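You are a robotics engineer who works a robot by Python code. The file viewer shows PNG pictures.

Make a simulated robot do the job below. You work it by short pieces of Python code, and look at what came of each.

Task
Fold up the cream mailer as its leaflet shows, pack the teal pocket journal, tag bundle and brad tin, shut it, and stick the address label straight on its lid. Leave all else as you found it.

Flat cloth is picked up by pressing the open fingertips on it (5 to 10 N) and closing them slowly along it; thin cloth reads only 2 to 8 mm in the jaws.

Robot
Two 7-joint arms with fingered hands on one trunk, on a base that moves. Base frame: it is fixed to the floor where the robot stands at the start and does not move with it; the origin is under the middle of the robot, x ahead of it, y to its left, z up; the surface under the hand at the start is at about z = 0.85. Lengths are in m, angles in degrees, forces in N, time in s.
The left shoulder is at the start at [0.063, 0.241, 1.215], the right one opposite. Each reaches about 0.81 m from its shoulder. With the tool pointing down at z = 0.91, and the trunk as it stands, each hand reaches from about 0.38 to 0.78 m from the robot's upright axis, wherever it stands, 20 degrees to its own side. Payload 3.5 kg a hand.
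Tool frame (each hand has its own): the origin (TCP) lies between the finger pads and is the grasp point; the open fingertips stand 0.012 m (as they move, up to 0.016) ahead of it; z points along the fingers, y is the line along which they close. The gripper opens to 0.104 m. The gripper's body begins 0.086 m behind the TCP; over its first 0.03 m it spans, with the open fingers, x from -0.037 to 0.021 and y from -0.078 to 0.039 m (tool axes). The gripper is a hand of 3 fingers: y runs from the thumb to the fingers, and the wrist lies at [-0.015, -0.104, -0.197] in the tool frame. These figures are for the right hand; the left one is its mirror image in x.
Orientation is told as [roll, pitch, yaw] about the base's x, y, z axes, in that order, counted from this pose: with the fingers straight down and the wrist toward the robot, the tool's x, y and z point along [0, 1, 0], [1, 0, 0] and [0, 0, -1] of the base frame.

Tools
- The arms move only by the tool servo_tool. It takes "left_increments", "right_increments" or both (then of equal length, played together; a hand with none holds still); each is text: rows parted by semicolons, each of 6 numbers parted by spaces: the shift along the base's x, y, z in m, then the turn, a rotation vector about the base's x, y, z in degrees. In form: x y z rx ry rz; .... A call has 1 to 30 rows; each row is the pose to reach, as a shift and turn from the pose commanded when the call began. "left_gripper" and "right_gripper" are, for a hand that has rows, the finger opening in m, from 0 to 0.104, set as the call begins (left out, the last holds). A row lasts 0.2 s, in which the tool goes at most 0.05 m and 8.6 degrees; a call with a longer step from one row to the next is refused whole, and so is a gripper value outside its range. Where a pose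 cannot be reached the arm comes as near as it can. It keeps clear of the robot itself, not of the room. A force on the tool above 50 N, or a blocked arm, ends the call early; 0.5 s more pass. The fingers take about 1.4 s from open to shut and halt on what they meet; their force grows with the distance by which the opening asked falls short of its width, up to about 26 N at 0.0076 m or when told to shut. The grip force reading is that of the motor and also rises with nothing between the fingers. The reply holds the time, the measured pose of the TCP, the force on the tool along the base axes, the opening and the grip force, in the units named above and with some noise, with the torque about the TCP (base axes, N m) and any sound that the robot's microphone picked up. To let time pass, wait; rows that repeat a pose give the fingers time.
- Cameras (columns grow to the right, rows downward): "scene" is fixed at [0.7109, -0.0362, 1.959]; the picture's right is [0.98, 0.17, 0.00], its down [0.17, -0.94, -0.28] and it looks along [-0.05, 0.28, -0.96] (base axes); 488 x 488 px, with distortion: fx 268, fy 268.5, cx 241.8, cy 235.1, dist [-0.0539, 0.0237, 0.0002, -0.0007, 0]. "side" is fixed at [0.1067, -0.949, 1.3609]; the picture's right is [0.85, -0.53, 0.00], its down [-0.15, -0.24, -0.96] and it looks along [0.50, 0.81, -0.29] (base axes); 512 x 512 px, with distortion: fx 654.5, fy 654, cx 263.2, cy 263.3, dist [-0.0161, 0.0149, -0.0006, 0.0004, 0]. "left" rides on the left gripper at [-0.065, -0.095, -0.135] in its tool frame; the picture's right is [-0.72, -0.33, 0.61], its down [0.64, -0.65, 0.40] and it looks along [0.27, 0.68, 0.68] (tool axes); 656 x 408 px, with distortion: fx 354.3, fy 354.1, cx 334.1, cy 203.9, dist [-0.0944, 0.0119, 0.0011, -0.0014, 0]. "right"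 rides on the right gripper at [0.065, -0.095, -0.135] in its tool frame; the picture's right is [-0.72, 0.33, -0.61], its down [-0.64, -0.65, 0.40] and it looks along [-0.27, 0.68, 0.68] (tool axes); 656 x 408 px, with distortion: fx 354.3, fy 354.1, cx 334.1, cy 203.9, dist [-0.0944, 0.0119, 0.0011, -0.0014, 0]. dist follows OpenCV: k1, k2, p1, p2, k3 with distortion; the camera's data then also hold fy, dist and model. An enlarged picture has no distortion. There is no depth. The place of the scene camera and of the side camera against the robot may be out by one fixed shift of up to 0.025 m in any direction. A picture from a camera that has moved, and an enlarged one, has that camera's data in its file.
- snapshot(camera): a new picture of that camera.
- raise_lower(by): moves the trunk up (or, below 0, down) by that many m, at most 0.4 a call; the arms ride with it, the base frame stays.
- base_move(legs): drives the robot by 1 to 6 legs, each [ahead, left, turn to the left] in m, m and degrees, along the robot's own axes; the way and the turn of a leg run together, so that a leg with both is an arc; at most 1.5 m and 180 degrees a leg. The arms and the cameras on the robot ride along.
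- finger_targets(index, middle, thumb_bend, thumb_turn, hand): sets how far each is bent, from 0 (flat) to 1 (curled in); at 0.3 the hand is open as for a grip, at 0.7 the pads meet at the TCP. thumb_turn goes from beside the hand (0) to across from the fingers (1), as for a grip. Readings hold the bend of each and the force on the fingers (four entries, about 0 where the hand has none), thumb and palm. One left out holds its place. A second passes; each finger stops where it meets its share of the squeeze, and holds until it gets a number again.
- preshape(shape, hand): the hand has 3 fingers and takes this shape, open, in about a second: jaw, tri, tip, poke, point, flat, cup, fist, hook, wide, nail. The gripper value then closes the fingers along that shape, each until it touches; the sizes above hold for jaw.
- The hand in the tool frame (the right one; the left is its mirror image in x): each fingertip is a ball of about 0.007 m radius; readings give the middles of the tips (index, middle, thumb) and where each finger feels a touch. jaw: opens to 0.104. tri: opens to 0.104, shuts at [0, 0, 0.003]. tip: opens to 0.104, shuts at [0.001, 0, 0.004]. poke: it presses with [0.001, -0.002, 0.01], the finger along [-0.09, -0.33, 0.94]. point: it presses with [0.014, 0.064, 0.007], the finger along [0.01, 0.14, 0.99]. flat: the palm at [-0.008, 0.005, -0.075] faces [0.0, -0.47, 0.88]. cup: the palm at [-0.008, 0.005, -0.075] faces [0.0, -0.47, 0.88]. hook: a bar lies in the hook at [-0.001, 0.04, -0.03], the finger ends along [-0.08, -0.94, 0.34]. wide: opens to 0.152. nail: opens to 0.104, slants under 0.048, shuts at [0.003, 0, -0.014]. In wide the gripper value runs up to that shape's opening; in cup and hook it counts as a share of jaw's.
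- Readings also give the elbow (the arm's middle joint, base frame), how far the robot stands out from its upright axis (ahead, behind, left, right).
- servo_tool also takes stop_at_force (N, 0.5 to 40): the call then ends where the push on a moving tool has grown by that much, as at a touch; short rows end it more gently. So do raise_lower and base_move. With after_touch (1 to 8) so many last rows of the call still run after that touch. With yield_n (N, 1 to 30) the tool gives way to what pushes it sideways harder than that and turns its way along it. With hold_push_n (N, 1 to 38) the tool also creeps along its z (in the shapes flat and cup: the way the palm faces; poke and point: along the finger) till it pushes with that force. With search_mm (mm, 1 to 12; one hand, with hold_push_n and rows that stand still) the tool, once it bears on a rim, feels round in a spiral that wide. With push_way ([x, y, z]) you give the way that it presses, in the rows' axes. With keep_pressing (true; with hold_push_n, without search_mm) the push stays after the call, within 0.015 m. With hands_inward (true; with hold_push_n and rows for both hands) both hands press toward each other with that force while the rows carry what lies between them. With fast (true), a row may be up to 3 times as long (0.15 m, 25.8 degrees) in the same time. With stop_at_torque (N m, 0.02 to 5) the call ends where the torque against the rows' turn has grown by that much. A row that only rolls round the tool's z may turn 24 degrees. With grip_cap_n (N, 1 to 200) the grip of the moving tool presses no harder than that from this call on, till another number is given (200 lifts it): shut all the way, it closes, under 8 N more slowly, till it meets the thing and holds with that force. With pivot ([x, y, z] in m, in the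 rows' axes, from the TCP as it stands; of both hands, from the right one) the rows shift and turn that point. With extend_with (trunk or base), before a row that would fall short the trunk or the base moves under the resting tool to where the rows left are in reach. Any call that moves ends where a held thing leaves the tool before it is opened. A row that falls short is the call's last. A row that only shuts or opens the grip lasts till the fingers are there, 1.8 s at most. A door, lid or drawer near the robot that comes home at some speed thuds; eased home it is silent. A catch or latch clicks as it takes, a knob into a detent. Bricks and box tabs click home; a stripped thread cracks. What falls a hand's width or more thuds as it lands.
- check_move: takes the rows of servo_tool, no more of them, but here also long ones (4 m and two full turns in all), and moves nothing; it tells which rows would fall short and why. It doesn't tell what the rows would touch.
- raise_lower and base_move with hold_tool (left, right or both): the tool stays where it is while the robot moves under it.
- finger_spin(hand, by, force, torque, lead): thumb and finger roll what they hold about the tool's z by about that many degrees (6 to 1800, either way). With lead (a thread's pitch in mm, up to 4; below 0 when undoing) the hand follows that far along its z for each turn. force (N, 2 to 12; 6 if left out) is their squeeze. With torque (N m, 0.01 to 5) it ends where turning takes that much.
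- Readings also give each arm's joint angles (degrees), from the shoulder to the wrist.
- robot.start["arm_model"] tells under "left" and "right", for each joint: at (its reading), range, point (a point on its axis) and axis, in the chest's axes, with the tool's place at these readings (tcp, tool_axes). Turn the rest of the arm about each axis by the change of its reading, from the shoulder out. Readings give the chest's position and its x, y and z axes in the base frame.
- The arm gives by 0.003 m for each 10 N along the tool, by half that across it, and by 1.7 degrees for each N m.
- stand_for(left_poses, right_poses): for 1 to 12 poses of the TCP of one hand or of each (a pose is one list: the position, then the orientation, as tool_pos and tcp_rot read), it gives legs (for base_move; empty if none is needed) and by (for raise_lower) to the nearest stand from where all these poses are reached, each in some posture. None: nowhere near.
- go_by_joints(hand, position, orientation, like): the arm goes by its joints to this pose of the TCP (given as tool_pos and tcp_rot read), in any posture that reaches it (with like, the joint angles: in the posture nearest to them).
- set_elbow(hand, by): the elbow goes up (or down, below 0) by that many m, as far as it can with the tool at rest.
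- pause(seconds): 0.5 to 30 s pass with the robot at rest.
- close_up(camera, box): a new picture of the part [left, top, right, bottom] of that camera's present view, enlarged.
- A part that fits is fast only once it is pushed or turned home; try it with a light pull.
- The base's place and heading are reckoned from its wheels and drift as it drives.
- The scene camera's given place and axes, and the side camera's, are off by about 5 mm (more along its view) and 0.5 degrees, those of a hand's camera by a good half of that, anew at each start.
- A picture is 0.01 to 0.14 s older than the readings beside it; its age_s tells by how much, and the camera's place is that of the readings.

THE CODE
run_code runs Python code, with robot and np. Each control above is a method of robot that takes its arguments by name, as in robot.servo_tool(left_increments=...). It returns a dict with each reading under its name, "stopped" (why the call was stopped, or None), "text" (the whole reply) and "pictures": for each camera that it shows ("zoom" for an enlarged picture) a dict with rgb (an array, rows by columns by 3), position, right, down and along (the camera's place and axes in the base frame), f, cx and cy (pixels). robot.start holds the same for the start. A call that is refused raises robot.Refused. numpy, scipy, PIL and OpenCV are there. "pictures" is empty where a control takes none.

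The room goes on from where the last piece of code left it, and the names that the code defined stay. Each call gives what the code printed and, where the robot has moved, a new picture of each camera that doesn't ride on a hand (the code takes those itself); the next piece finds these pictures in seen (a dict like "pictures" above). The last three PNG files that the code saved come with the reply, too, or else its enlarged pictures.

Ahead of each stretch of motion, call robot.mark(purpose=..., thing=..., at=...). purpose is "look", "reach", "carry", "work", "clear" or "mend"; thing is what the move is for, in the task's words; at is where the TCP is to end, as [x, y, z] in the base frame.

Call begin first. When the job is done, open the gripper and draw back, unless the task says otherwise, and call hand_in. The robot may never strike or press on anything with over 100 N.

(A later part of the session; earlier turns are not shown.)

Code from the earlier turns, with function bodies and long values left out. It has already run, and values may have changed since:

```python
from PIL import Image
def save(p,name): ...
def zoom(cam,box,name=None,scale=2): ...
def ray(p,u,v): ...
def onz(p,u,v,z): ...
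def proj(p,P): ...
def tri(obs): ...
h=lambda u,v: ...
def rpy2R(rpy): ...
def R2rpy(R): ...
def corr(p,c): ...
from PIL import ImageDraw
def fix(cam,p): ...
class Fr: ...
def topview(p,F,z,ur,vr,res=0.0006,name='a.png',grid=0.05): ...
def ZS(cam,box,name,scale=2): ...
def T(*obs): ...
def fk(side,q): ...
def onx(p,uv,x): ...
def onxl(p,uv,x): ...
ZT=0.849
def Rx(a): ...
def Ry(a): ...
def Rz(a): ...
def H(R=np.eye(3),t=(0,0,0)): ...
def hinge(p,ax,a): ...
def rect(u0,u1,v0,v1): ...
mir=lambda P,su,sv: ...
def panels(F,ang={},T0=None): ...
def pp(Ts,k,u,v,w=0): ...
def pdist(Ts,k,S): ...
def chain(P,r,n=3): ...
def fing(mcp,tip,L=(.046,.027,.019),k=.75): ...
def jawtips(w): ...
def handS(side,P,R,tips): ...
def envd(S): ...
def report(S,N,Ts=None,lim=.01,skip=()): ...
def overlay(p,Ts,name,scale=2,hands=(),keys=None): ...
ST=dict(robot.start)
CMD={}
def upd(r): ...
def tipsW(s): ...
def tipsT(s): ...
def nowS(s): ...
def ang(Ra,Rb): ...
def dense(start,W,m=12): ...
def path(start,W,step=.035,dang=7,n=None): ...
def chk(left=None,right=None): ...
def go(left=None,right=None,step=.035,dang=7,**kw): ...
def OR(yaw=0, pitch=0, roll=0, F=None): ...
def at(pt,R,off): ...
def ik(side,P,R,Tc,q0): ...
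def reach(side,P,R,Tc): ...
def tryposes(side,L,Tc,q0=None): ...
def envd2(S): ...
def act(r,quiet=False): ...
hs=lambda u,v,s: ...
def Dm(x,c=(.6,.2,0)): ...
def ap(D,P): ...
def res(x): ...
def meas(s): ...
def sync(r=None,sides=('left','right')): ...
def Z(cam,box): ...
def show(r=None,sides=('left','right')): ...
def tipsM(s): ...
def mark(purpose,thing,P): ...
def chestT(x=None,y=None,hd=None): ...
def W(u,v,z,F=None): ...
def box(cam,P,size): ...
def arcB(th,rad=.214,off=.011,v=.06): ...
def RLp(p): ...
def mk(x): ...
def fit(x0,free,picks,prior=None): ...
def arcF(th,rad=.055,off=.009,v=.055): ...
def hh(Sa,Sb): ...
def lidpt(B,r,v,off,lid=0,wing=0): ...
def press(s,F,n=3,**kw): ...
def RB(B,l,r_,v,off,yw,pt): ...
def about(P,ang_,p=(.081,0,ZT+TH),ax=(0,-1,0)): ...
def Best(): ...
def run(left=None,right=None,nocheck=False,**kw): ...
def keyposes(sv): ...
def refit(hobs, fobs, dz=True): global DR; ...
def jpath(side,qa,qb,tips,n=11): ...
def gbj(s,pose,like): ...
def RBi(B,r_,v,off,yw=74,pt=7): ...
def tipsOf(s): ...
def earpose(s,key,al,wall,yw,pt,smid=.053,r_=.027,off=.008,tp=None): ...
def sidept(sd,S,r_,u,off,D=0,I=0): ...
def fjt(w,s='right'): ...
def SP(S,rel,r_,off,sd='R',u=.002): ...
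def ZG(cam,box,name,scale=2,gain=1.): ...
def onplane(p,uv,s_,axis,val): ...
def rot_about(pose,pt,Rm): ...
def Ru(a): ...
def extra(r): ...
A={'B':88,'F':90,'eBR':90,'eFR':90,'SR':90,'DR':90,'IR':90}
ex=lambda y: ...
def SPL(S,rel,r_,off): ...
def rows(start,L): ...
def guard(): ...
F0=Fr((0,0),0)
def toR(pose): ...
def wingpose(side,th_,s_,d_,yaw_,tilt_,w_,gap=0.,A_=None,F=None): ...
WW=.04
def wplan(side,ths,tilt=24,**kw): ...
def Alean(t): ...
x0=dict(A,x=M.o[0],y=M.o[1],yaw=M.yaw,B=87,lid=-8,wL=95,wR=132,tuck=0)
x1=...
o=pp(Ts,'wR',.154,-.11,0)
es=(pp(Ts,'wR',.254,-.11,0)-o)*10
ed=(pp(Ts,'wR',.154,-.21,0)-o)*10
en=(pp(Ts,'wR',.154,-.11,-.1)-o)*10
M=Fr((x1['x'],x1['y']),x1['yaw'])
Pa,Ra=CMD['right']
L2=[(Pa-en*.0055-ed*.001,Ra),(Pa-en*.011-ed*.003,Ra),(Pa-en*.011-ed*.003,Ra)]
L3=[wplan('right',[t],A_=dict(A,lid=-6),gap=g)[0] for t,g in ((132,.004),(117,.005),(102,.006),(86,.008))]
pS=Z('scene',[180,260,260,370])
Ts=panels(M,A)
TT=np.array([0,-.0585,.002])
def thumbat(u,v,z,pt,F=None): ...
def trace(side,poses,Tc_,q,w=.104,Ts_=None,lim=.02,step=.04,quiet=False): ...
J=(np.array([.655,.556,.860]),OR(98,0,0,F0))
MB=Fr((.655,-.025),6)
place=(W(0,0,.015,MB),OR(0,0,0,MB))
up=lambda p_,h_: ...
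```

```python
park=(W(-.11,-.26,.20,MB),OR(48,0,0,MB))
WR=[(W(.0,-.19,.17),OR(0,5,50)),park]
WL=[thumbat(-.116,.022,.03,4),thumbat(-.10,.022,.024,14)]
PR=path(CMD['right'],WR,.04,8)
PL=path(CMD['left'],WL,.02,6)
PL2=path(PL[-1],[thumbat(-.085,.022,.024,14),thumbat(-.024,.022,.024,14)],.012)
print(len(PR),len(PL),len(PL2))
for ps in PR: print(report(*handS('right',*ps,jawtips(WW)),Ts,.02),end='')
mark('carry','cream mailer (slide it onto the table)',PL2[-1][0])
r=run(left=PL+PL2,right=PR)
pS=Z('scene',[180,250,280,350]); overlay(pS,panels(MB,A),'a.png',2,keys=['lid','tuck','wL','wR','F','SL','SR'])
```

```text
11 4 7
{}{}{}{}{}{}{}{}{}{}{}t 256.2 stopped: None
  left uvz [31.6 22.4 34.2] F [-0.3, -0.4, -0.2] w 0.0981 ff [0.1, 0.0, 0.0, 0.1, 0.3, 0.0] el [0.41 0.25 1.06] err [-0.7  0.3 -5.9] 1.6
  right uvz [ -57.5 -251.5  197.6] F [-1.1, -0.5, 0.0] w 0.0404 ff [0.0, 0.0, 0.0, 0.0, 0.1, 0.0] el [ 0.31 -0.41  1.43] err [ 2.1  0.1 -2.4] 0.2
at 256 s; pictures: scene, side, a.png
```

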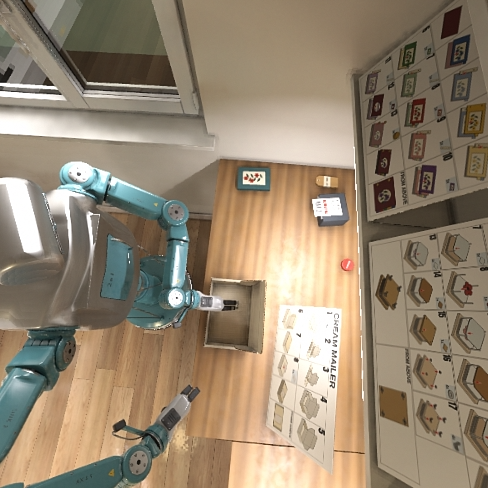

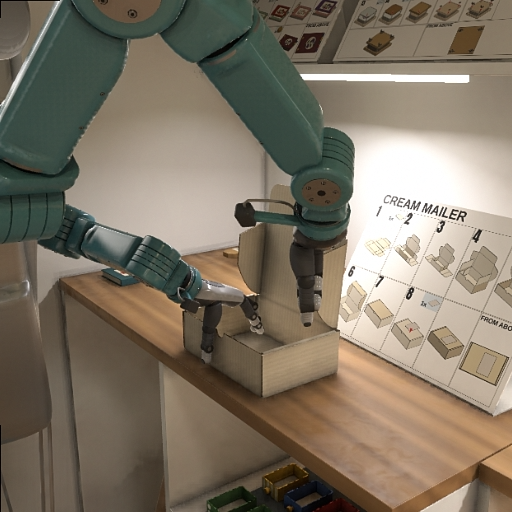

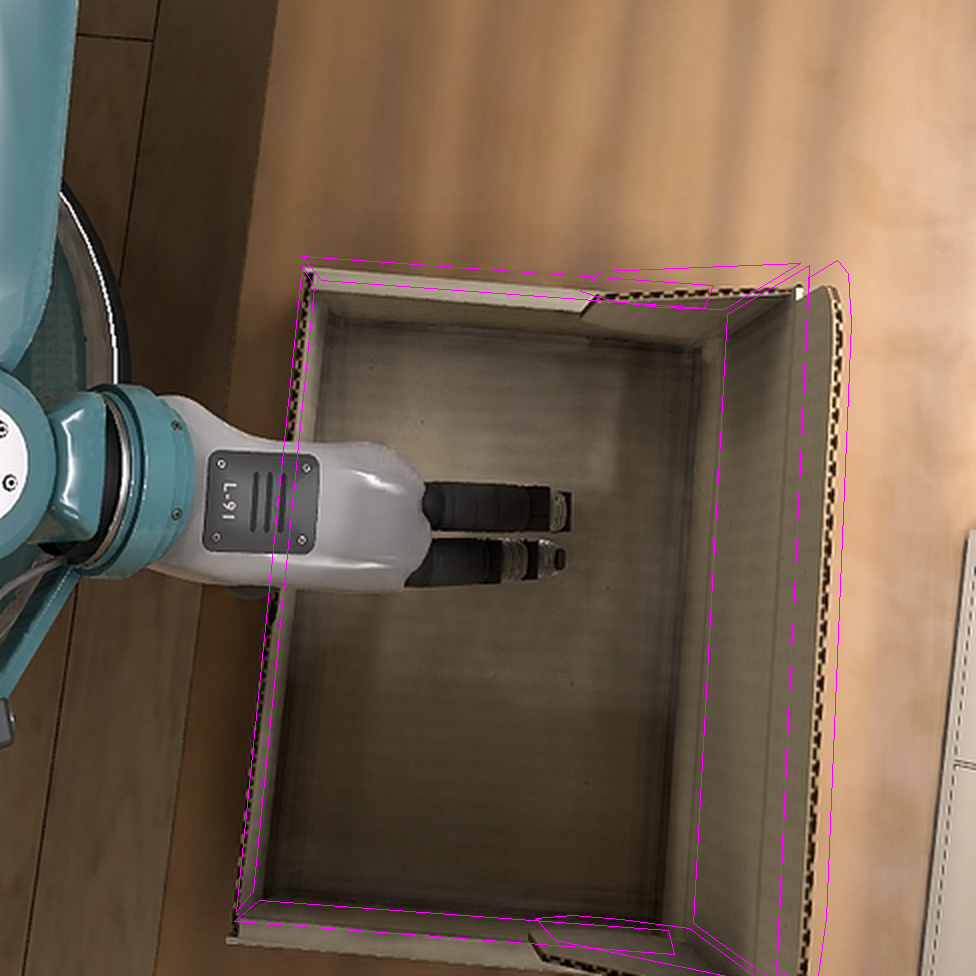

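```python
pD=Z('side',[170,260,350,410])
x0=dict(A,x=MB.o[0],y=MB.o[1],yaw=MB.yaw)
x1=fit(x0,['x','y','yaw','lid'],[(pS,(600,298),2,'wL',(.278,.172,.0015)),(pS,(795,293),2,'wL',(.3,.113,.0015)),(pS,(310,273),2,'F',(-.152,.1175,.0015)),(pS,(235,932),2,'F',(-.152,-.1175,.0015)),(pS,(820,700),2,'tuck',(.3755,-.02,.0015))])
M=Fr((x1['x'],x1['y']),x1['yaw']);A.update(lid=round(x1['lid'],1))
overlay(pD,panels(M,A),'b.png',2,keys=['lid','tuck','wL','wR','F','SL','SR'])
pJ=Z('scene',[230,155,280,205])
im=Image.fromarray(pJ['rgb']).resize((976,976),Image.LANCZOS);d=ImageDraw.Draw(im)
JC=np.array([(0.5757,0.5982,.866),(0.7194,0.6183,.866),(0.734,0.5142,.866),(0.5905,0.4933,.866)])
q=(proj(pJ,JC)+.5)*2-.5;d.line([tuple(a) for a in q]+[tuple(q[0])],fill=(255,0,255));im.save('a.png')
pJ2=ZG('side',[90,250,150,300],'c.png',2,1.2)
```

```text
{'x': 0.6559, 'y': -0.0315, 'yaw': 5.3, 'lid': -3.4} [ 5. -1. -6. -2. -1.  7.  0. -4.  0. 10.]
at 256 s; pictures: b.png, a.png, c.png
```

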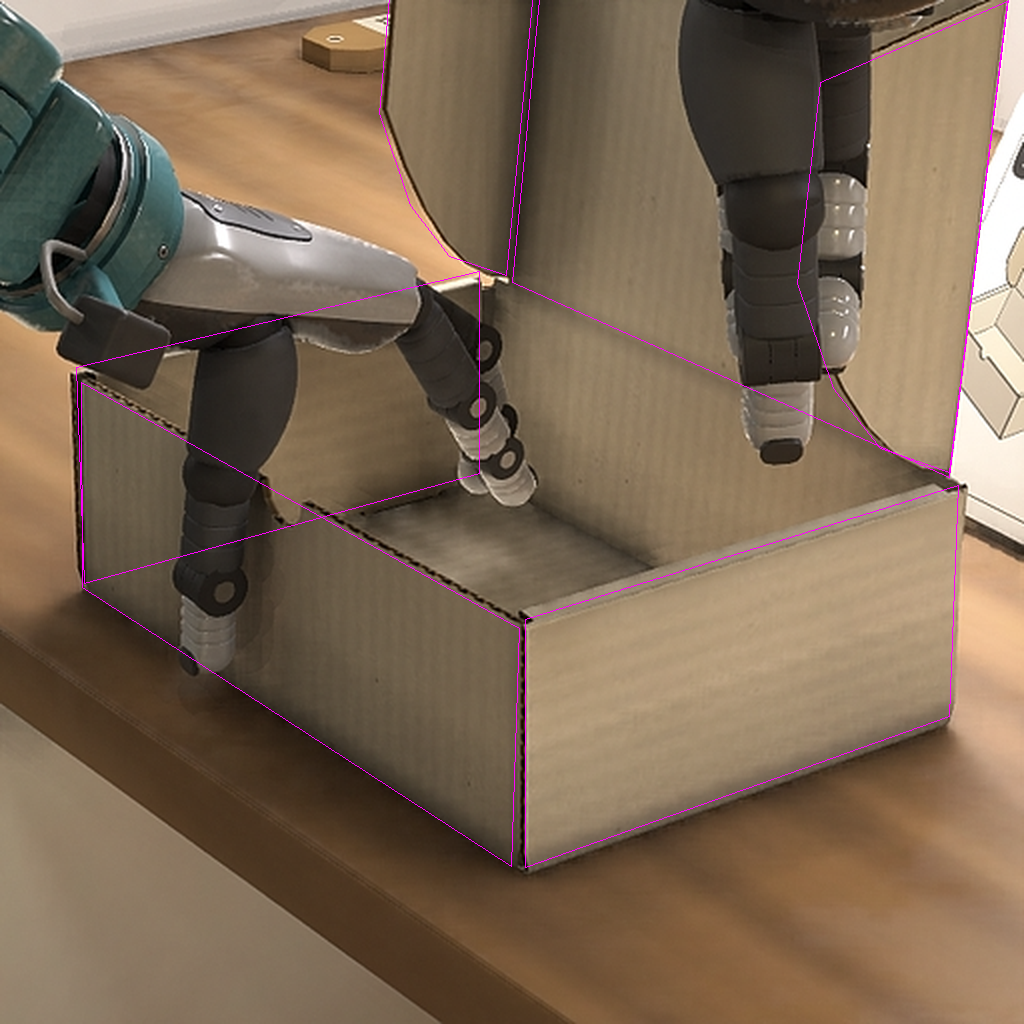

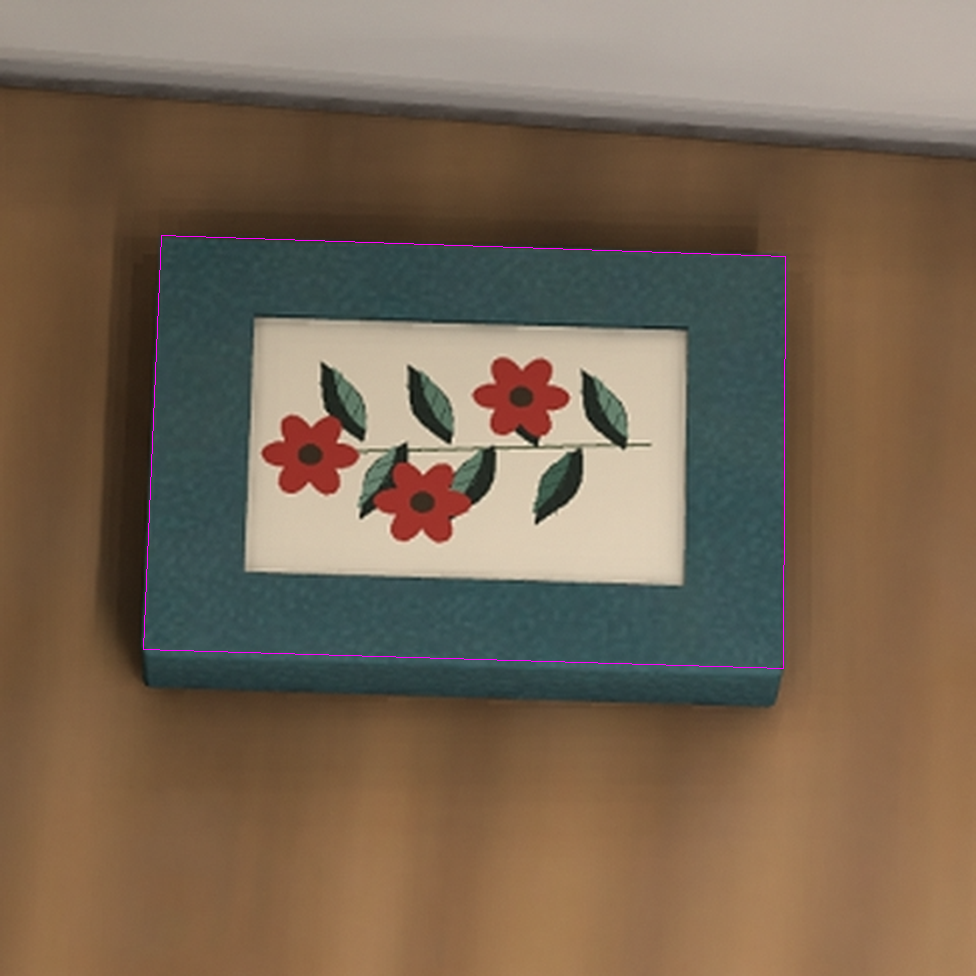

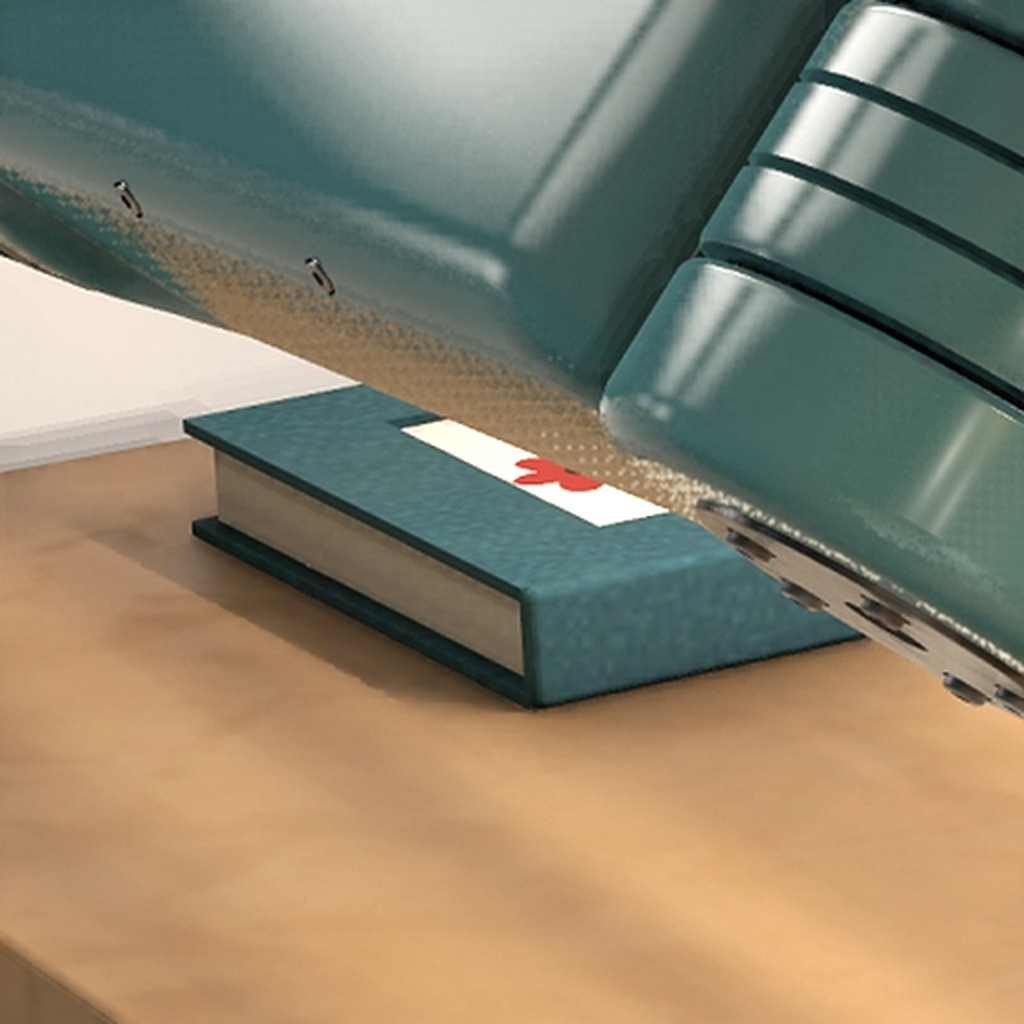

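```python
sync()
JF=Fr(JC.mean(0)[:2],8.1);print(JF.o)
def RJ(lean): return OR(90,0,-lean,JF)
print(RJ(8).round(2))
def widetips(w):
    t=jawtips(w);t[:,2]-=max(0,w-.104)*.33;return t
Jg=(JF.w([0,0,ZT+.0125]),RJ(8))
Jpre=(Jg[0]+[-.008,-.006,.05],Jg[1])
WL=[(W(-.035,.025,.085),OR(4,10)),(W(-.055,.07,.135),OR(14,4,-2)),(np.array([.60,.30,.985]),OR(55,0,-5,F0)),(np.array([.635,.50,.945]),OR(92,0,-8,F0)),Jpre]
PL=path(CMD['left'],WL,.045,8)
Ts=panels(M,A);Tc=chestT();q=ST['left_joint angles']
for ps in PL+[Jg]:
    q,e,el=ik('left',*ps,Tc,q)
    print(ps[0].round(3),report(*handS('left',*ps,widetips(.126)),Ts,.02),np.round(q),round(e,4),el.round(2),reach('left',*ps,Tc)[0])
print(chk(left=PL+path(Jpre,[Jg],.02)))
```

```text
[0.6549 0.556  0.    ]
[[-0.98 -0.14  0.14]
 [-0.14  0.99  0.02]
 [-0.14  0.   -0.99]]
[ 0.619 -0.01   0.928] {'F': ('thumb', 14)} [ 70.  -7. -85.  90.  16. -96.  86.] 0.0 [0.42 0.25 1.08] 0.452
[0.607 0.005 0.966] {} [  72.   -6.  -79.   95.   20. -105.   86.] 0.0 [0.42 0.26 1.09] 0.435
[0.595 0.04  0.984] {'wL': ('middle', 10)} [  72.   -2.  -74.  101.   23. -112.   89.] 0.0 [0.42 0.28 1.09] 0.415
[0.595 0.084 0.984] {} [  77.    5.  -77.  105.   31. -113.   98.] 0.0005 [0.43 0.32 1.11] 0.399
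[0.596 0.128 0.985] {} [  79.   12.  -79.  109.   35. -113.  104.] 0.0002 [0.42 0.36 1.12] 0.386
[0.596 0.173 0.985] {} [  80.   18.  -78.  111.   37. -113.  107.] 0.0002 [0.41 0.39 1.13] 0.376
[0.597 0.217 0.985] {} [  79.   25.  -76.  113.   38. -113.  108.] 0.0001 [0.39 0.42 1.13] 0.37
[0.599 0.261 0.985] {} [  78.   31.  -74.  113.   39. -112.  108.] 0.0 [0.38 0.44 1.13] 0.368
[0.6   0.306 0.985] {} [  78.   36.  -72.  112.   40. -112.  108.] 0.0 [0.36 0.47 1.13] 0.372
[0.604 0.349 0.982] {} [  77.   39.  -71.  109.   40. -111.  110.] 0.0 [0.35 0.48 1.13] 0.383
[0.612 0.392 0.975] {} [  76.   42.  -70.  104.   39. -110.  112.] 0.0 [0.34 0.49 1.13] 0.402
[0.621 0.435 0.965] {} [  76.   43.  -70.   97.   38. -107.  113.] 0.0 [0.33 0.49 1.13] 0.427
[0.63  0.476 0.953] {} [  75.   43.  -69.   89.   37. -105.  114.] 0.0 [0.33 0.49 1.13] 0.456
[0.638 0.515 0.938] {} [  75.   42.  -69.   79.   36. -101.  114.] 0.0 [0.33 0.49 1.13] 0.486
[0.647 0.55  0.912] {'wall': ('middle', 18)} [ 74.  39. -69.  67.  35. -95. 113.] 0.0001 [0.34 0.48 1.12] 0.516
[0.655 0.556 0.861] {'wall': ('middle', 13), 'table': ('middle', 7)} [ 71.  35. -71.  57.  33. -87. 113.] 0.0001 [0.35 0.46 1.1 ] 0.538
every row is in reach
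left fingertips at the last pose, as now bent (base frame): [[0.654, 0.611, 0.861], [0.637, 0.609, 0.857], [0.665, 0.493, 0.861]]
at 256 s; pictures: scene, side
```

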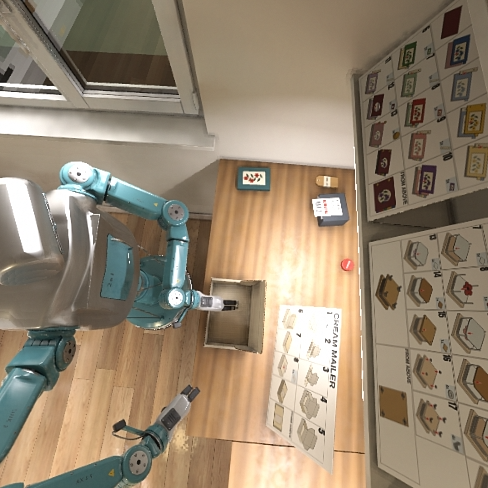

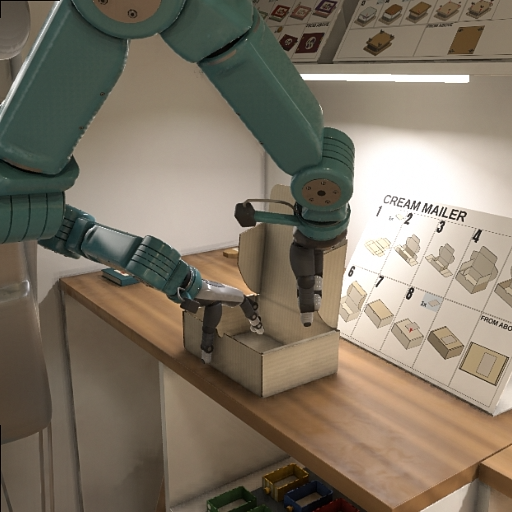

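```python
Jg=(JF.w([0,0,ZT+.0125]),RJ(4))
Jpre=(Jg[0]+[-.004,-.006,.045],Jg[1])
mark('reach','teal pocket journal',Jg[0])
r=act(robot.preshape(shape='wide',hand='left'))
print(tipsM('left'),ST['left_fingertips'],ST['left_width'])
WL=[(W(-.04,.025,.088),OR(4,12)),(W(-.066,.075,.132),OR(14,10,-2)),(np.array([.635,.27,.98]),OR(48,6,-6,F0)),(np.array([.648,.48,.94]),OR(88,0,-5,F0)),Jpre]
PL=path(CMD['left'],WL,.045,8)
for ps in PL: print(report(*handS('left',*ps,widetips(.128)),Ts,.012),end='')
r=run(left=PL[:9],lg=.126)
r=run(left=PL[9:])
print(tipsW('left'),ST['left_fingertips'])
pL=Z('left',[0,0,656,408])
def drawpoly(p_,polys,name,scale=1.5,pts=()):
    im=Image.fromarray(np.asarray(p_['rgb']).astype(np.uint8));im=im.resize((int(im.width*scale),int(im.height*scale)),Image.LANCZOS);d=ImageDraw.Draw(im)
    for Pq in polys:
        q=(proj(p_,np.array(Pq))+.5)*scale-.5;d.line([tuple(a) for a in q]+[tuple(q[0])],fill=(255,0,255))
    for Pq in pts:
        a,b=((proj(p_,np.array(Pq))+.5)*scale-.5)[0];d.ellipse([a-3,b-3,a+3,b+3],outline=(255,255,0))
    im.save(name)
drawpoly(pL,[JC],'a.png',pts=tipsW('left'))
```

```text
t 257.1 stopped: None
  left uvz [-33.9  24.3  34. ] F [-0.2, 0.6, 0.8] w 0.1507 ff [0.0, 0.0, 0.0, 0.0, 0.0, 0.1] el [0.41 0.25 1.06] err [-0.1  0.2 -0.2] 0.1
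  right uvz [-104.8 -255.4  197.8] F [1.0, 0.0, 0.6] w 0.0404 ff [0.0, 0.0, 0.1, 0.0, 0.0, 0.1] el [ 0.31 -0.41  1.43] err [ 0.1 -0.4  0.2] 0.1
[[  43.    23.3   65.3]
 [  42.8   40.4   63.1]
 [-117.8   18.2   30. ]] [[-0.0059, 0.0817, -0.014], [0.0112, 0.0821, -0.0116], [-0.0006, -0.083, -0.0143]] 0.1507
{}{}{}{}{}{}{}{}{}{}{}{}{}{}{}t 259.4 stopped: None
  left uvz [ 13.  334.  129.4] F [-0.5, -0.2, -0.1] w 0.1253 ff [0.1, 0.0, 0.1, 0.0, 0.0, 0.0] el [0.37 0.45 1.17] err [ 0.2 -0.8  0. ] 0.4
  right uvz [-104.8 -255.4  197.7] F [0.1, -0.7, -0.2] w 0.0404 ff [0.1, 0.1, 0.1, 0.1, 0.0, 0.1] el [ 0.31 -0.41  1.43] err [ 0.1 -0.4  0.1] 0.1
t 261.1 stopped: None
  left uvz [ 48.3 580.9  63.3] F [-0.7, -0.9, 0.0] w 0.1253 ff [0.0, 0.1, 0.0, 0.0, 0.0, 0.0] el [0.36 0.47 1.15] err [-0.3  1.4  5.8] 0.2
  right uvz [-105.  -255.5  197.8] F [0.3, 0.8, 0.3] w 0.0404 ff [0.0, 0.1, 0.0, 0.0, 0.1, 0.0] el [ 0.31 -0.4   1.43] err [ 0.  -0.5  0.2] 0.1
[[0.6466 0.6203 0.9167]
 [0.6304 0.6191 0.9134]
 [0.6604 0.4825 0.9165]] [[-0.0058, 0.0688, -0.004], [0.0106, 0.0698, -0.0018], [-0.0006, -0.0696, -0.0042]]
at 261 s; pictures: scene, side, a.png
```

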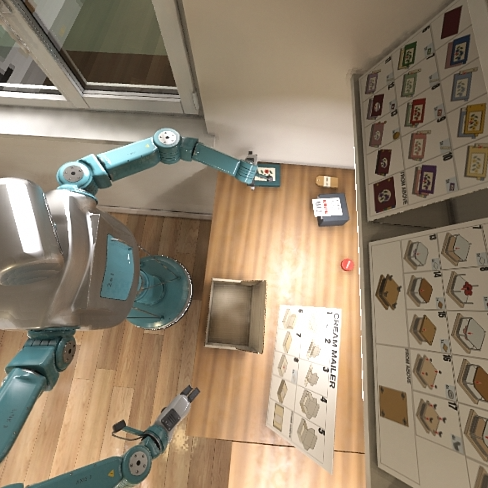

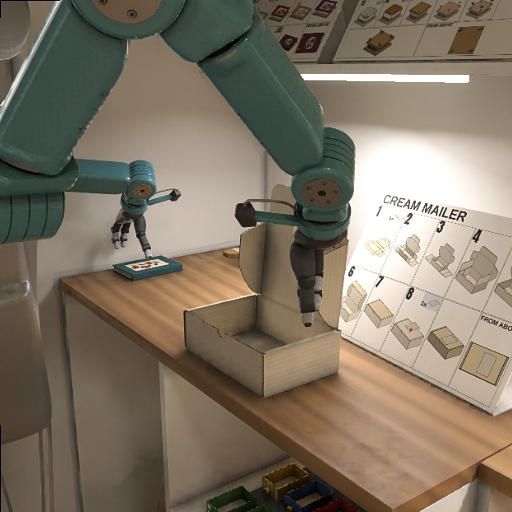

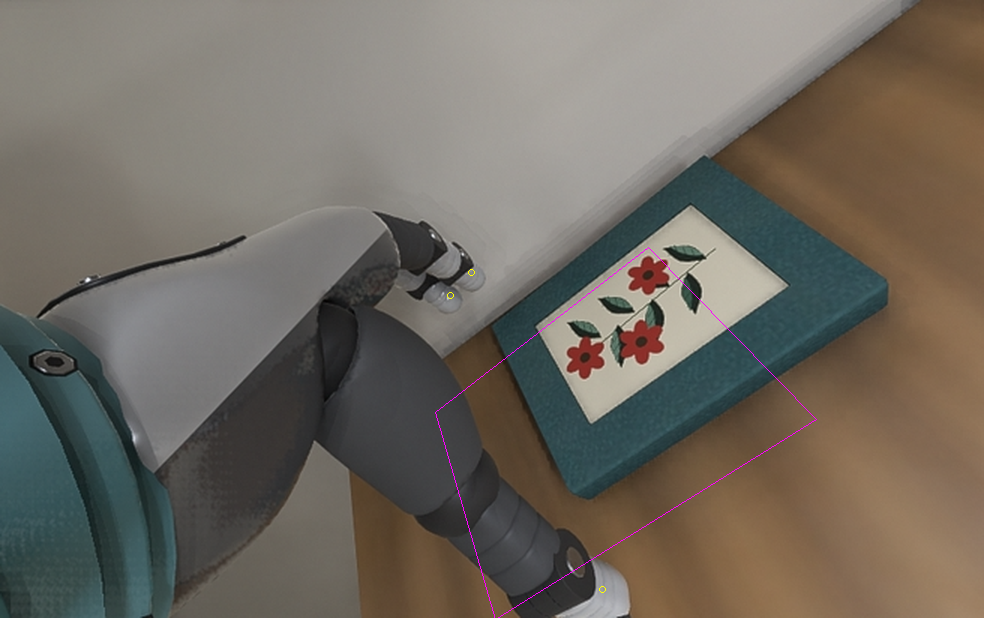

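```python
pJ=Z('scene',[238,150,288,200]);drawpoly(pJ,[JC],'a.png',2)
pJ2=Z('side',[105,225,195,295]);drawpoly(pJ2,[JC],'b.png',2)
pL=Z('left',[300,80,620,350]);drawpoly(pL,[JC],'c.png',1.5)
print(extra(r))
```

```text
[]
at 261 s; pictures: a.png, b.png, c.png
```

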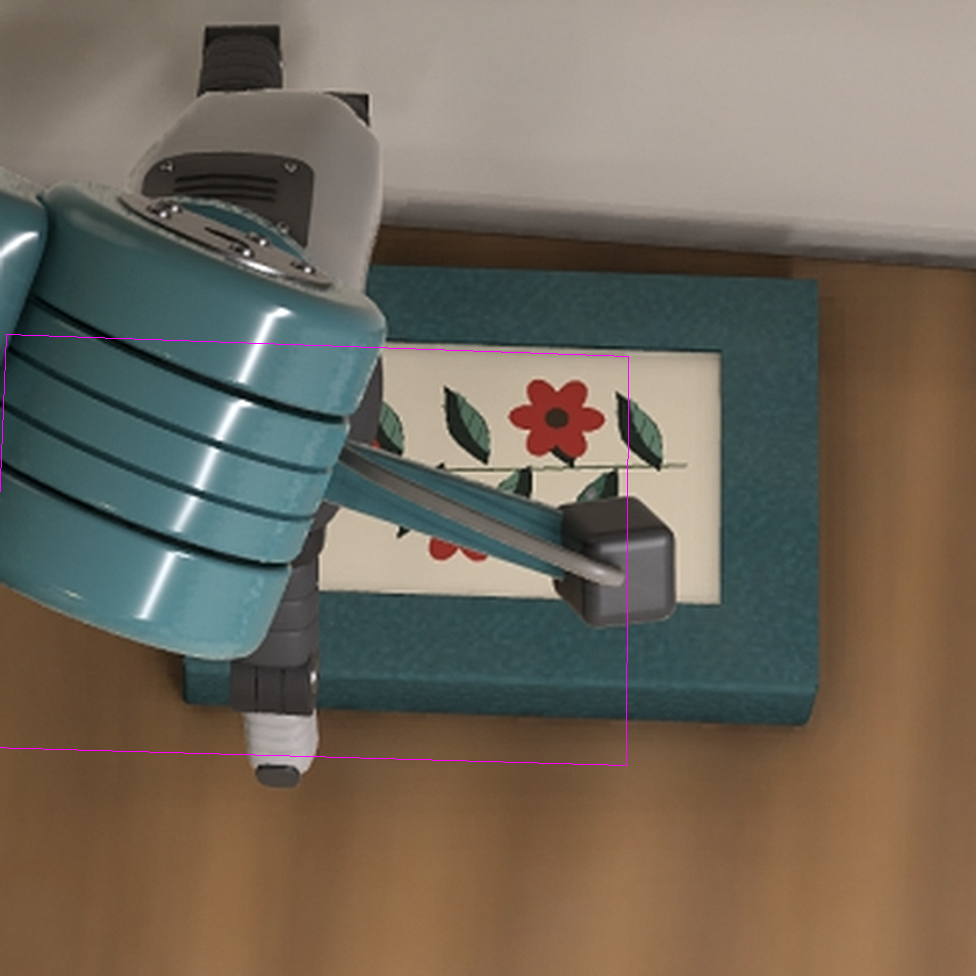

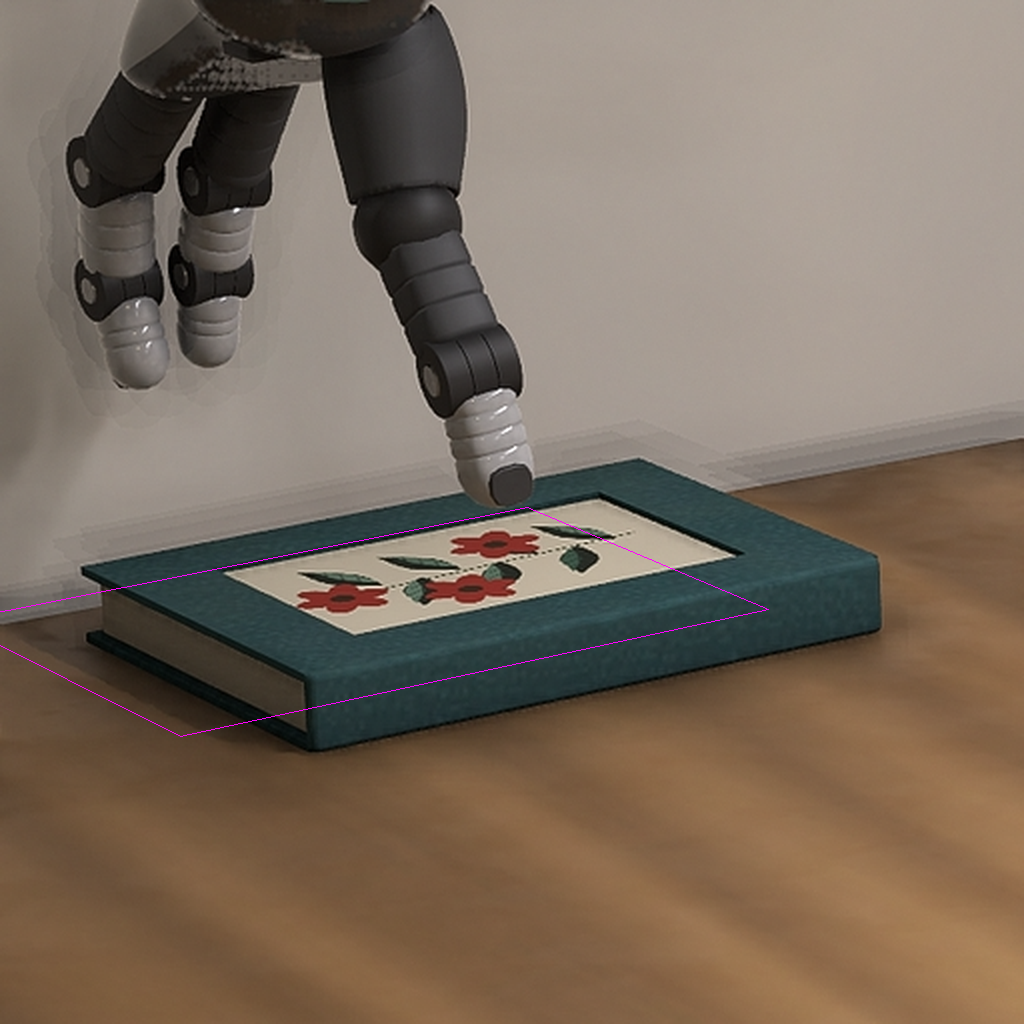

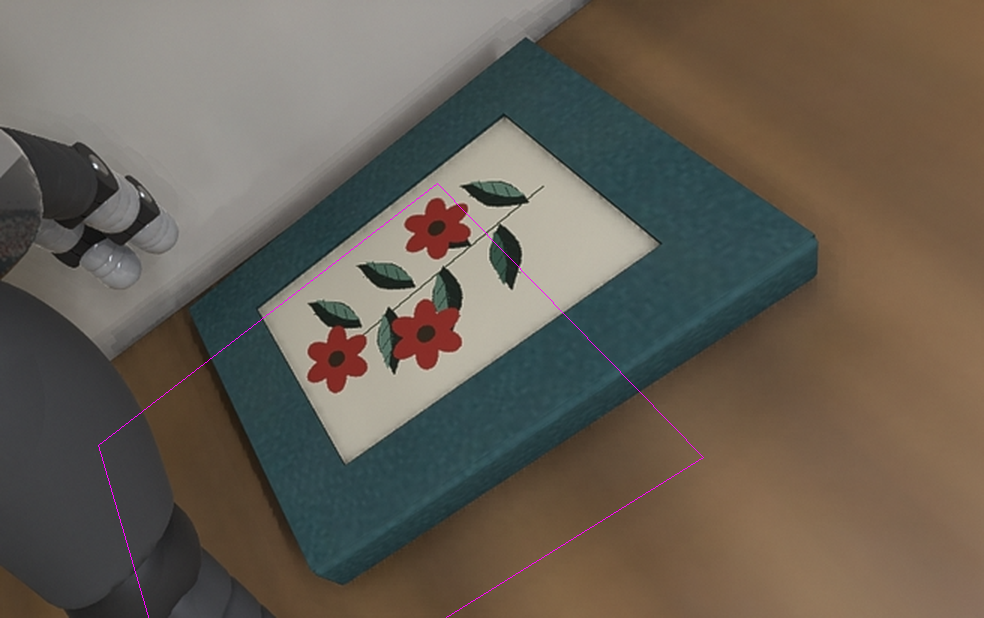

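```python
def pk(p_,xy,s_): return (p_,((xy[0]+.5)/s_-.5,(xy[1]+.5)/s_-.5))
def rayof(p_,xy,s_):
    u_,v_=(xy[0]+.5)/s_-.5,(xy[1]+.5)/s_-.5
    d_=p_['along']+p_['right']*(u_-p_['cx'])/p_['f']+p_['down']*(v_-p_['cy'])/p_['f'];return np.array(p_['position'],float),d_/np.linalg.norm(d_)
def trig(*obs):
    A_=np.zeros((3,3));b_=np.zeros(3);rs=[rayof(*o) for o in obs]
    for o,d_ in rs: Q=np.eye(3)-np.outer(d_,d_);A_+=Q;b_+=Q@o
    X=np.linalg.solve(A_,b_);return X.round(4),[round(float(np.linalg.norm(np.cross(X-o,d_)))*1000,1) for o,d_ in rs]
def hz(p_,xy,s_,z_):
    o,d_=rayof(p_,xy,s_);return (o+d_*(z_-o[2])/d_[2]).round(4)
print('BL',trig((pL,(526,38),1.5),(pJ,(818,280),2),(pJ2,(640,458),2)))
print('BR',trig((pL,(817,239),1.5),(pJ,(818,686),2),(pJ2,(878,557),2)))
print('FL',trig((pL,(190,310),1.5),(pJ2,(82,564),2)))
print('FR',trig((pL,(308,571),1.5),(pJ2,(311,677),2),(pJ,(183,668),2)))
for z_ in(.864,.866):
    C=np.array([hz(pL,xy,1.5,z_) for xy in[(190,310),(526,38),(817,239),(308,571)]]);print(z_,C.tolist(),np.linalg.norm(C-np.roll(C,1,0),axis=1).round(4))
print('bottom',hz(pL,(343,584),1.5,ZT),hz(pL,(816,275),1.5,ZT))
print('wall',hz(pL,(113,359),1.5,ZT),hz(pL,(585,3),1.5,ZT),hz(pJ,(400,227),2,ZT),hz(pJ,(970,268),2,ZT))
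```

```text
BL (array([0.7621, 0.6483, 0.8653]), [4.0, 2.4, 1.9])
BR (array([0.7764, 0.545 , 0.8646]), [4.2, 3.0, 1.7])
FL (array([0.6201, 0.6359, 0.8612]), [2.4, 2.4])
FR (array([0.6327, 0.5272, 0.8611]), [3.9, 2.1, 4.4])
0.864 [[0.6237, 0.6311, 0.864], [0.7664, 0.6522, 0.864], [0.7807, 0.5474, 0.864], [0.6371, 0.5286, 0.864]] [0.1034 0.1443 0.1058 0.1448]
0.866 [[0.6247, 0.6293, 0.866], [0.7659, 0.6502, 0.866], [0.7801, 0.5466, 0.866], [0.6379, 0.5279, 0.866]] [0.1023 0.1427 0.1046 0.1434]
bottom [0.6398 0.5265 0.849 ] [0.7798 0.5463 0.849 ]
wall [0.5764 0.6444 0.849 ] [0.7907 0.6655 0.849 ] [0.661  0.6533 0.849 ] [0.7964 0.6664 0.849 ]
at 261 s; pictures: none, as the robot has not moved
```

```python
tw=tipsW('left');print(tw)
print((proj(pJ2,tw)+.5)*2-.5,(proj(pJ,tw)+.5)*2-.5,(proj(pL,tw)+.5)*1.5-.5)
print([hz(pJ,xy,2,.865).tolist() for xy in[(818,280),(818,686),(183,668)]])
pT=Z('left',[260,150,350,240]);drawpoly(pT,[],'c.png',1.5,pts=tw[:2])
drawpoly(pJ2,[],'b.png',2,pts=tw);drawpoly(pJ,[],'a.png',2,pts=tw)
```

```text
[[0.6466 0.6203 0.9167]
 [0.6304 0.6191 0.9134]
 [0.6604 0.4825 0.9165]]
[[211.6532 335.571 ]
 [145.3097 360.455 ]
 [501.2653 470.6176]] [[333.3876 178.8124]
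 [260.7361 180.576 ]
 [294.9916 737.6914]] [[156.6684 223.8524]
 [122.7477 260.6575]
 [364.0189 726.4671]]
[[0.7603, 0.6467, 0.865], [0.7743, 0.5423, 0.865], [0.6305, 0.5212, 0.865]]
at 261 s; pictures: c.png, b.png, a.png
```

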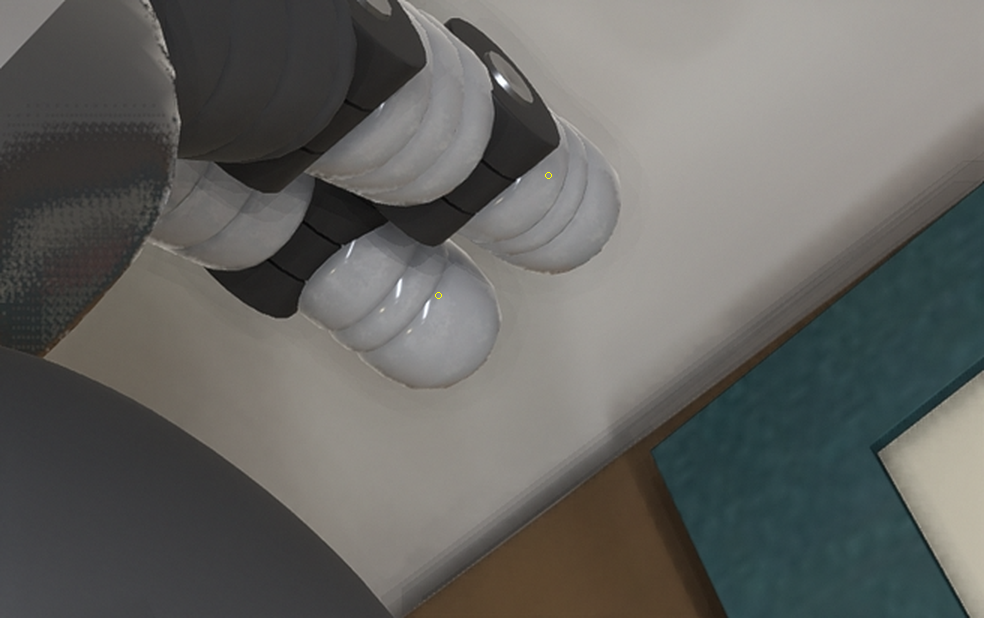

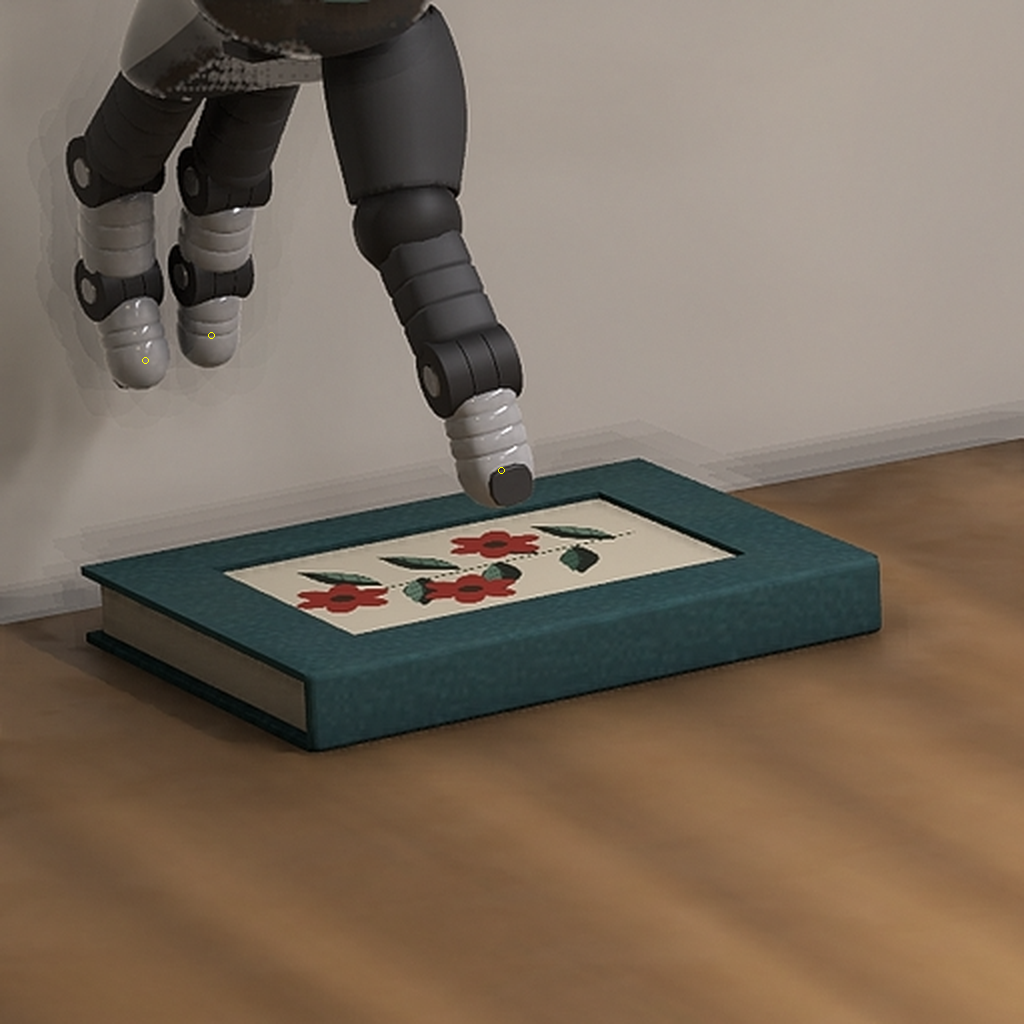

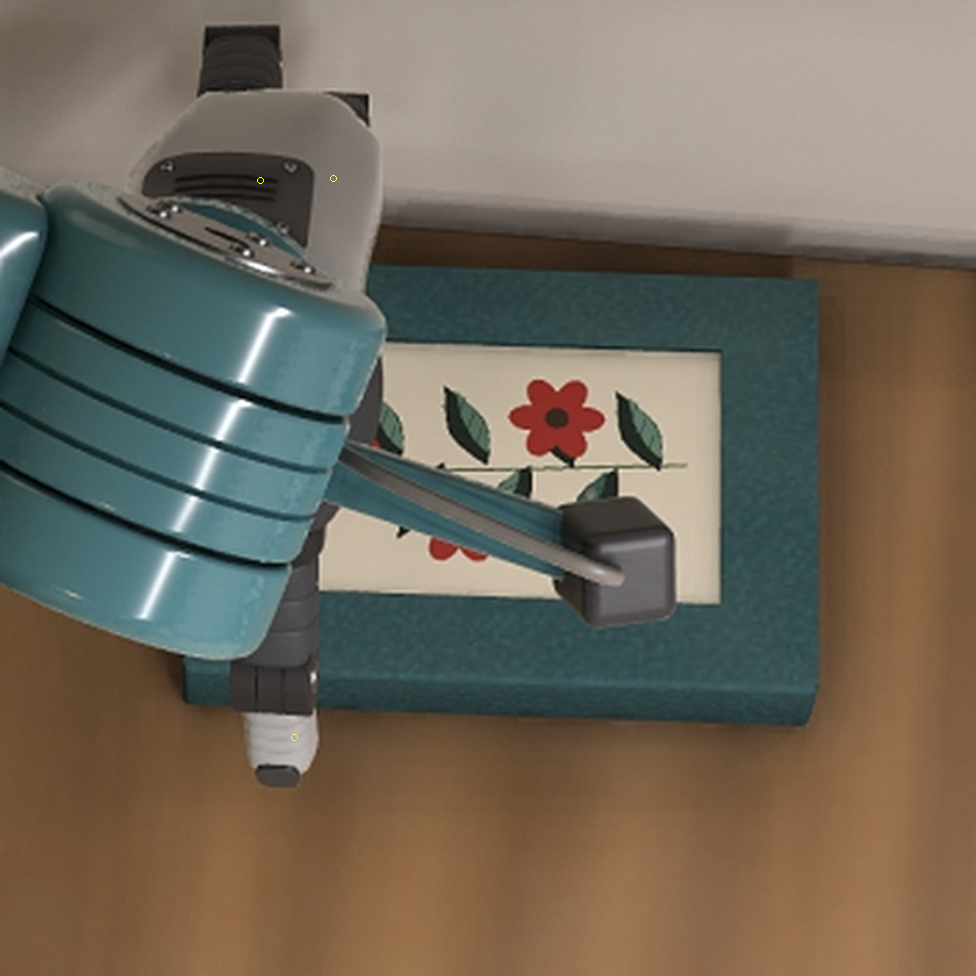

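```python
sync(sides=('left',))
JF=Fr((.7000,.5878),8.3)
def jcorn(F,z_=.865): return np.array([F.w([a*.0725,b*.0527,z_]) for a,b in((-1,1),(1,1),(1,-1),(-1,-1))])
RJ2=OR(0,0,12,JF);print(RJ2.round(2))
TM=np.array([.001,-.0005,-.0135])   # middle between the tips, wide open
def jpose(z_,F=None): return at((F or JF).w([0,0,z_]),RJ2,TM)
Jpre=jpose(.883)
WL=[(np.array([.672,.545,.905]),OR(55,0,3,F0)),(Jpre[0]+[-.008,-.016,.014],OR(16,0,10,JF)),Jpre]
PL=path(CMD['left'],WL,.03,8);q=ST['left_joint angles'];Tc=chestT()
for i,ps in enumerate(PL+[jpose(.858)]):
    q,e,el=ik('left',*ps,Tc,q)
    print(ps[0].round(3),report(*handS('left',*ps,widetips(min(.15,.126+.01*i))),None,.03),np.round(q),round(e,4),el.round(2),reach('left',*ps,Tc)[0])
print(chk(left=PL+path(Jpre,[jpose(.858)],.02)))
```

```text
[[-0.14  0.99 -0.03]
 [ 0.97  0.14  0.21]
 [ 0.21  0.   -0.98]]
[0.654 0.549 0.912] {'wall': ('middle', 19)} [ 82.  39. -83.  63.  44. -90. 107.] 0.0 [0.36 0.48 1.15] 0.526
[0.657 0.547 0.911] {'wall': ('middle', 17)} [ 82.  40. -84.  65.  44. -86. 101.] 0.0 [0.35 0.48 1.15] 0.521
[0.661 0.546 0.91 ] {'wall': ('middle', 17)} [ 82.  41. -85.  66.  44. -83.  95.] 0.0 [0.35 0.49 1.15] 0.517
[0.665 0.545 0.908] {'wall': ('middle', 20)} [ 83.  42. -86.  67.  44. -79.  89.] 0.0 [0.34 0.49 1.15] 0.515
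[0.669 0.545 0.906] {'wall': ('middle', 25)} [ 83.  43. -86.  68.  45. -74.  82.] 0.0 [0.34 0.49 1.15] 0.514
[0.673 0.545 0.904] {} [ 83.  44. -87.  68.  46. -70.  74.] 0.0 [0.33 0.5  1.15] 0.514
[0.678 0.55  0.9  ] {} [ 82.  45. -87.  67.  46. -65.  67.] 0.0 [0.33 0.5  1.15] 0.517
[0.683 0.557 0.895] {} [ 82.  45. -88.  64.  48. -60.  58.] 0.0 [0.33 0.5  1.15] 0.523
[0.688 0.566 0.889] {} [ 82.  44. -88.  60.  51. -54.  48.] 0.0 [0.33 0.5  1.15] 0.531
[0.693 0.575 0.883] {} [ 81.  44. -88.  56.  55. -49.  36.] 0.0001 [0.33 0.49 1.15] 0.539
[0.697 0.582 0.876] {} [ 81.  44. -88.  52.  61. -43.  24.] 0.0 [0.33 0.49 1.14] 0.546
[0.7  0.59 0.87] {'table': ('index', 23)} [ 79.  43. -86.  47.  69. -39.   7.] 0.0 [0.34 0.49 1.14] 0.555
[0.7   0.59  0.845] {'table': ('index', -2)} [ 77.  40. -86.  42.  71. -36.   5.] 0.0001 [0.34 0.48 1.13] 0.562
every row is in reach
left fingertips at the last pose, as now bent (base frame): [[0.771, 0.587, 0.843], [0.769, 0.604, 0.844], [0.632, 0.573, 0.844]]
at 261 s; pictures: scene, side
```

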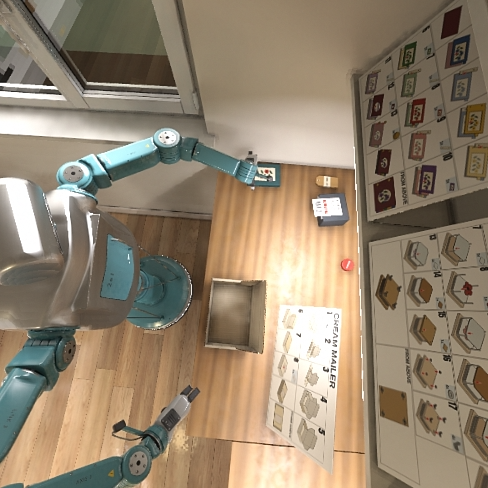

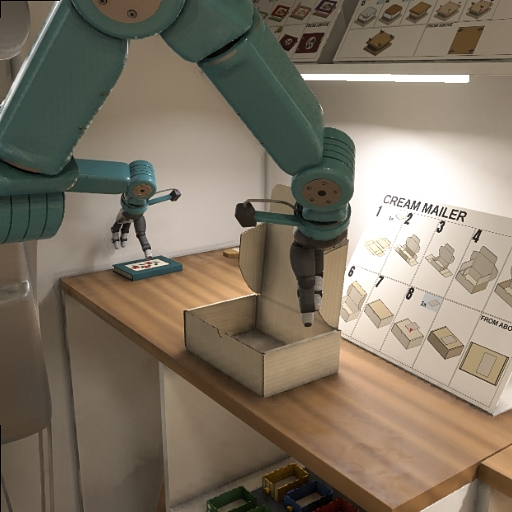

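```python
mark('reach','teal pocket journal',jpose(.858)[0])
r=run(left=PL,lg=.152)
tw=tipsW('left');print(np.round((JF.l(tw)-[0,0,ZT])*1000,1),ST['left_fingertips'])
pJ=Z('scene',[238,150,288,200]);drawpoly(pJ,[jcorn(JF)],'a.png',2,pts=tw)
pJ2=Z('side',[105,225,195,295]);drawpoly(pJ2,[jcorn(JF)],'b.png',2,pts=tw)
pL=Z('left',[200,100,520,408]);drawpoly(pL,[jcorn(JF)],'c.png',1.5,pts=tw)
```

```text
t 264.1 stopped: None
  left uvz [101.1 615.1  14.1] F [0.6, 0.2, 0.3] w 0.1514 ff [0.1, 0.0, 0.0, 0.0, 0.0, 0.0] el [0.34 0.48 1.14] err [-0.2  0.7 -6.5] 0.4
  right uvz [-104.8 -255.3  197.8] F [0.3, -0.6, -0.1] w 0.0404 ff [0.0, 0.0, 0.0, 0.0, 0.0, 0.0] el [ 0.31 -0.4   1.43] err [ 0.1 -0.3  0.2] 0.1
[[ 82.3  -5.7  26. ]
 [ 83.7  10.8  28. ]
 [-83.6  -0.8  28.2]] [[-0.0059, 0.0819, -0.0135], [0.0107, 0.0833, -0.0121], [-0.0002, -0.084, -0.0143]]
at 264 s; pictures: scene, side, a.png, b.png, c.png
```

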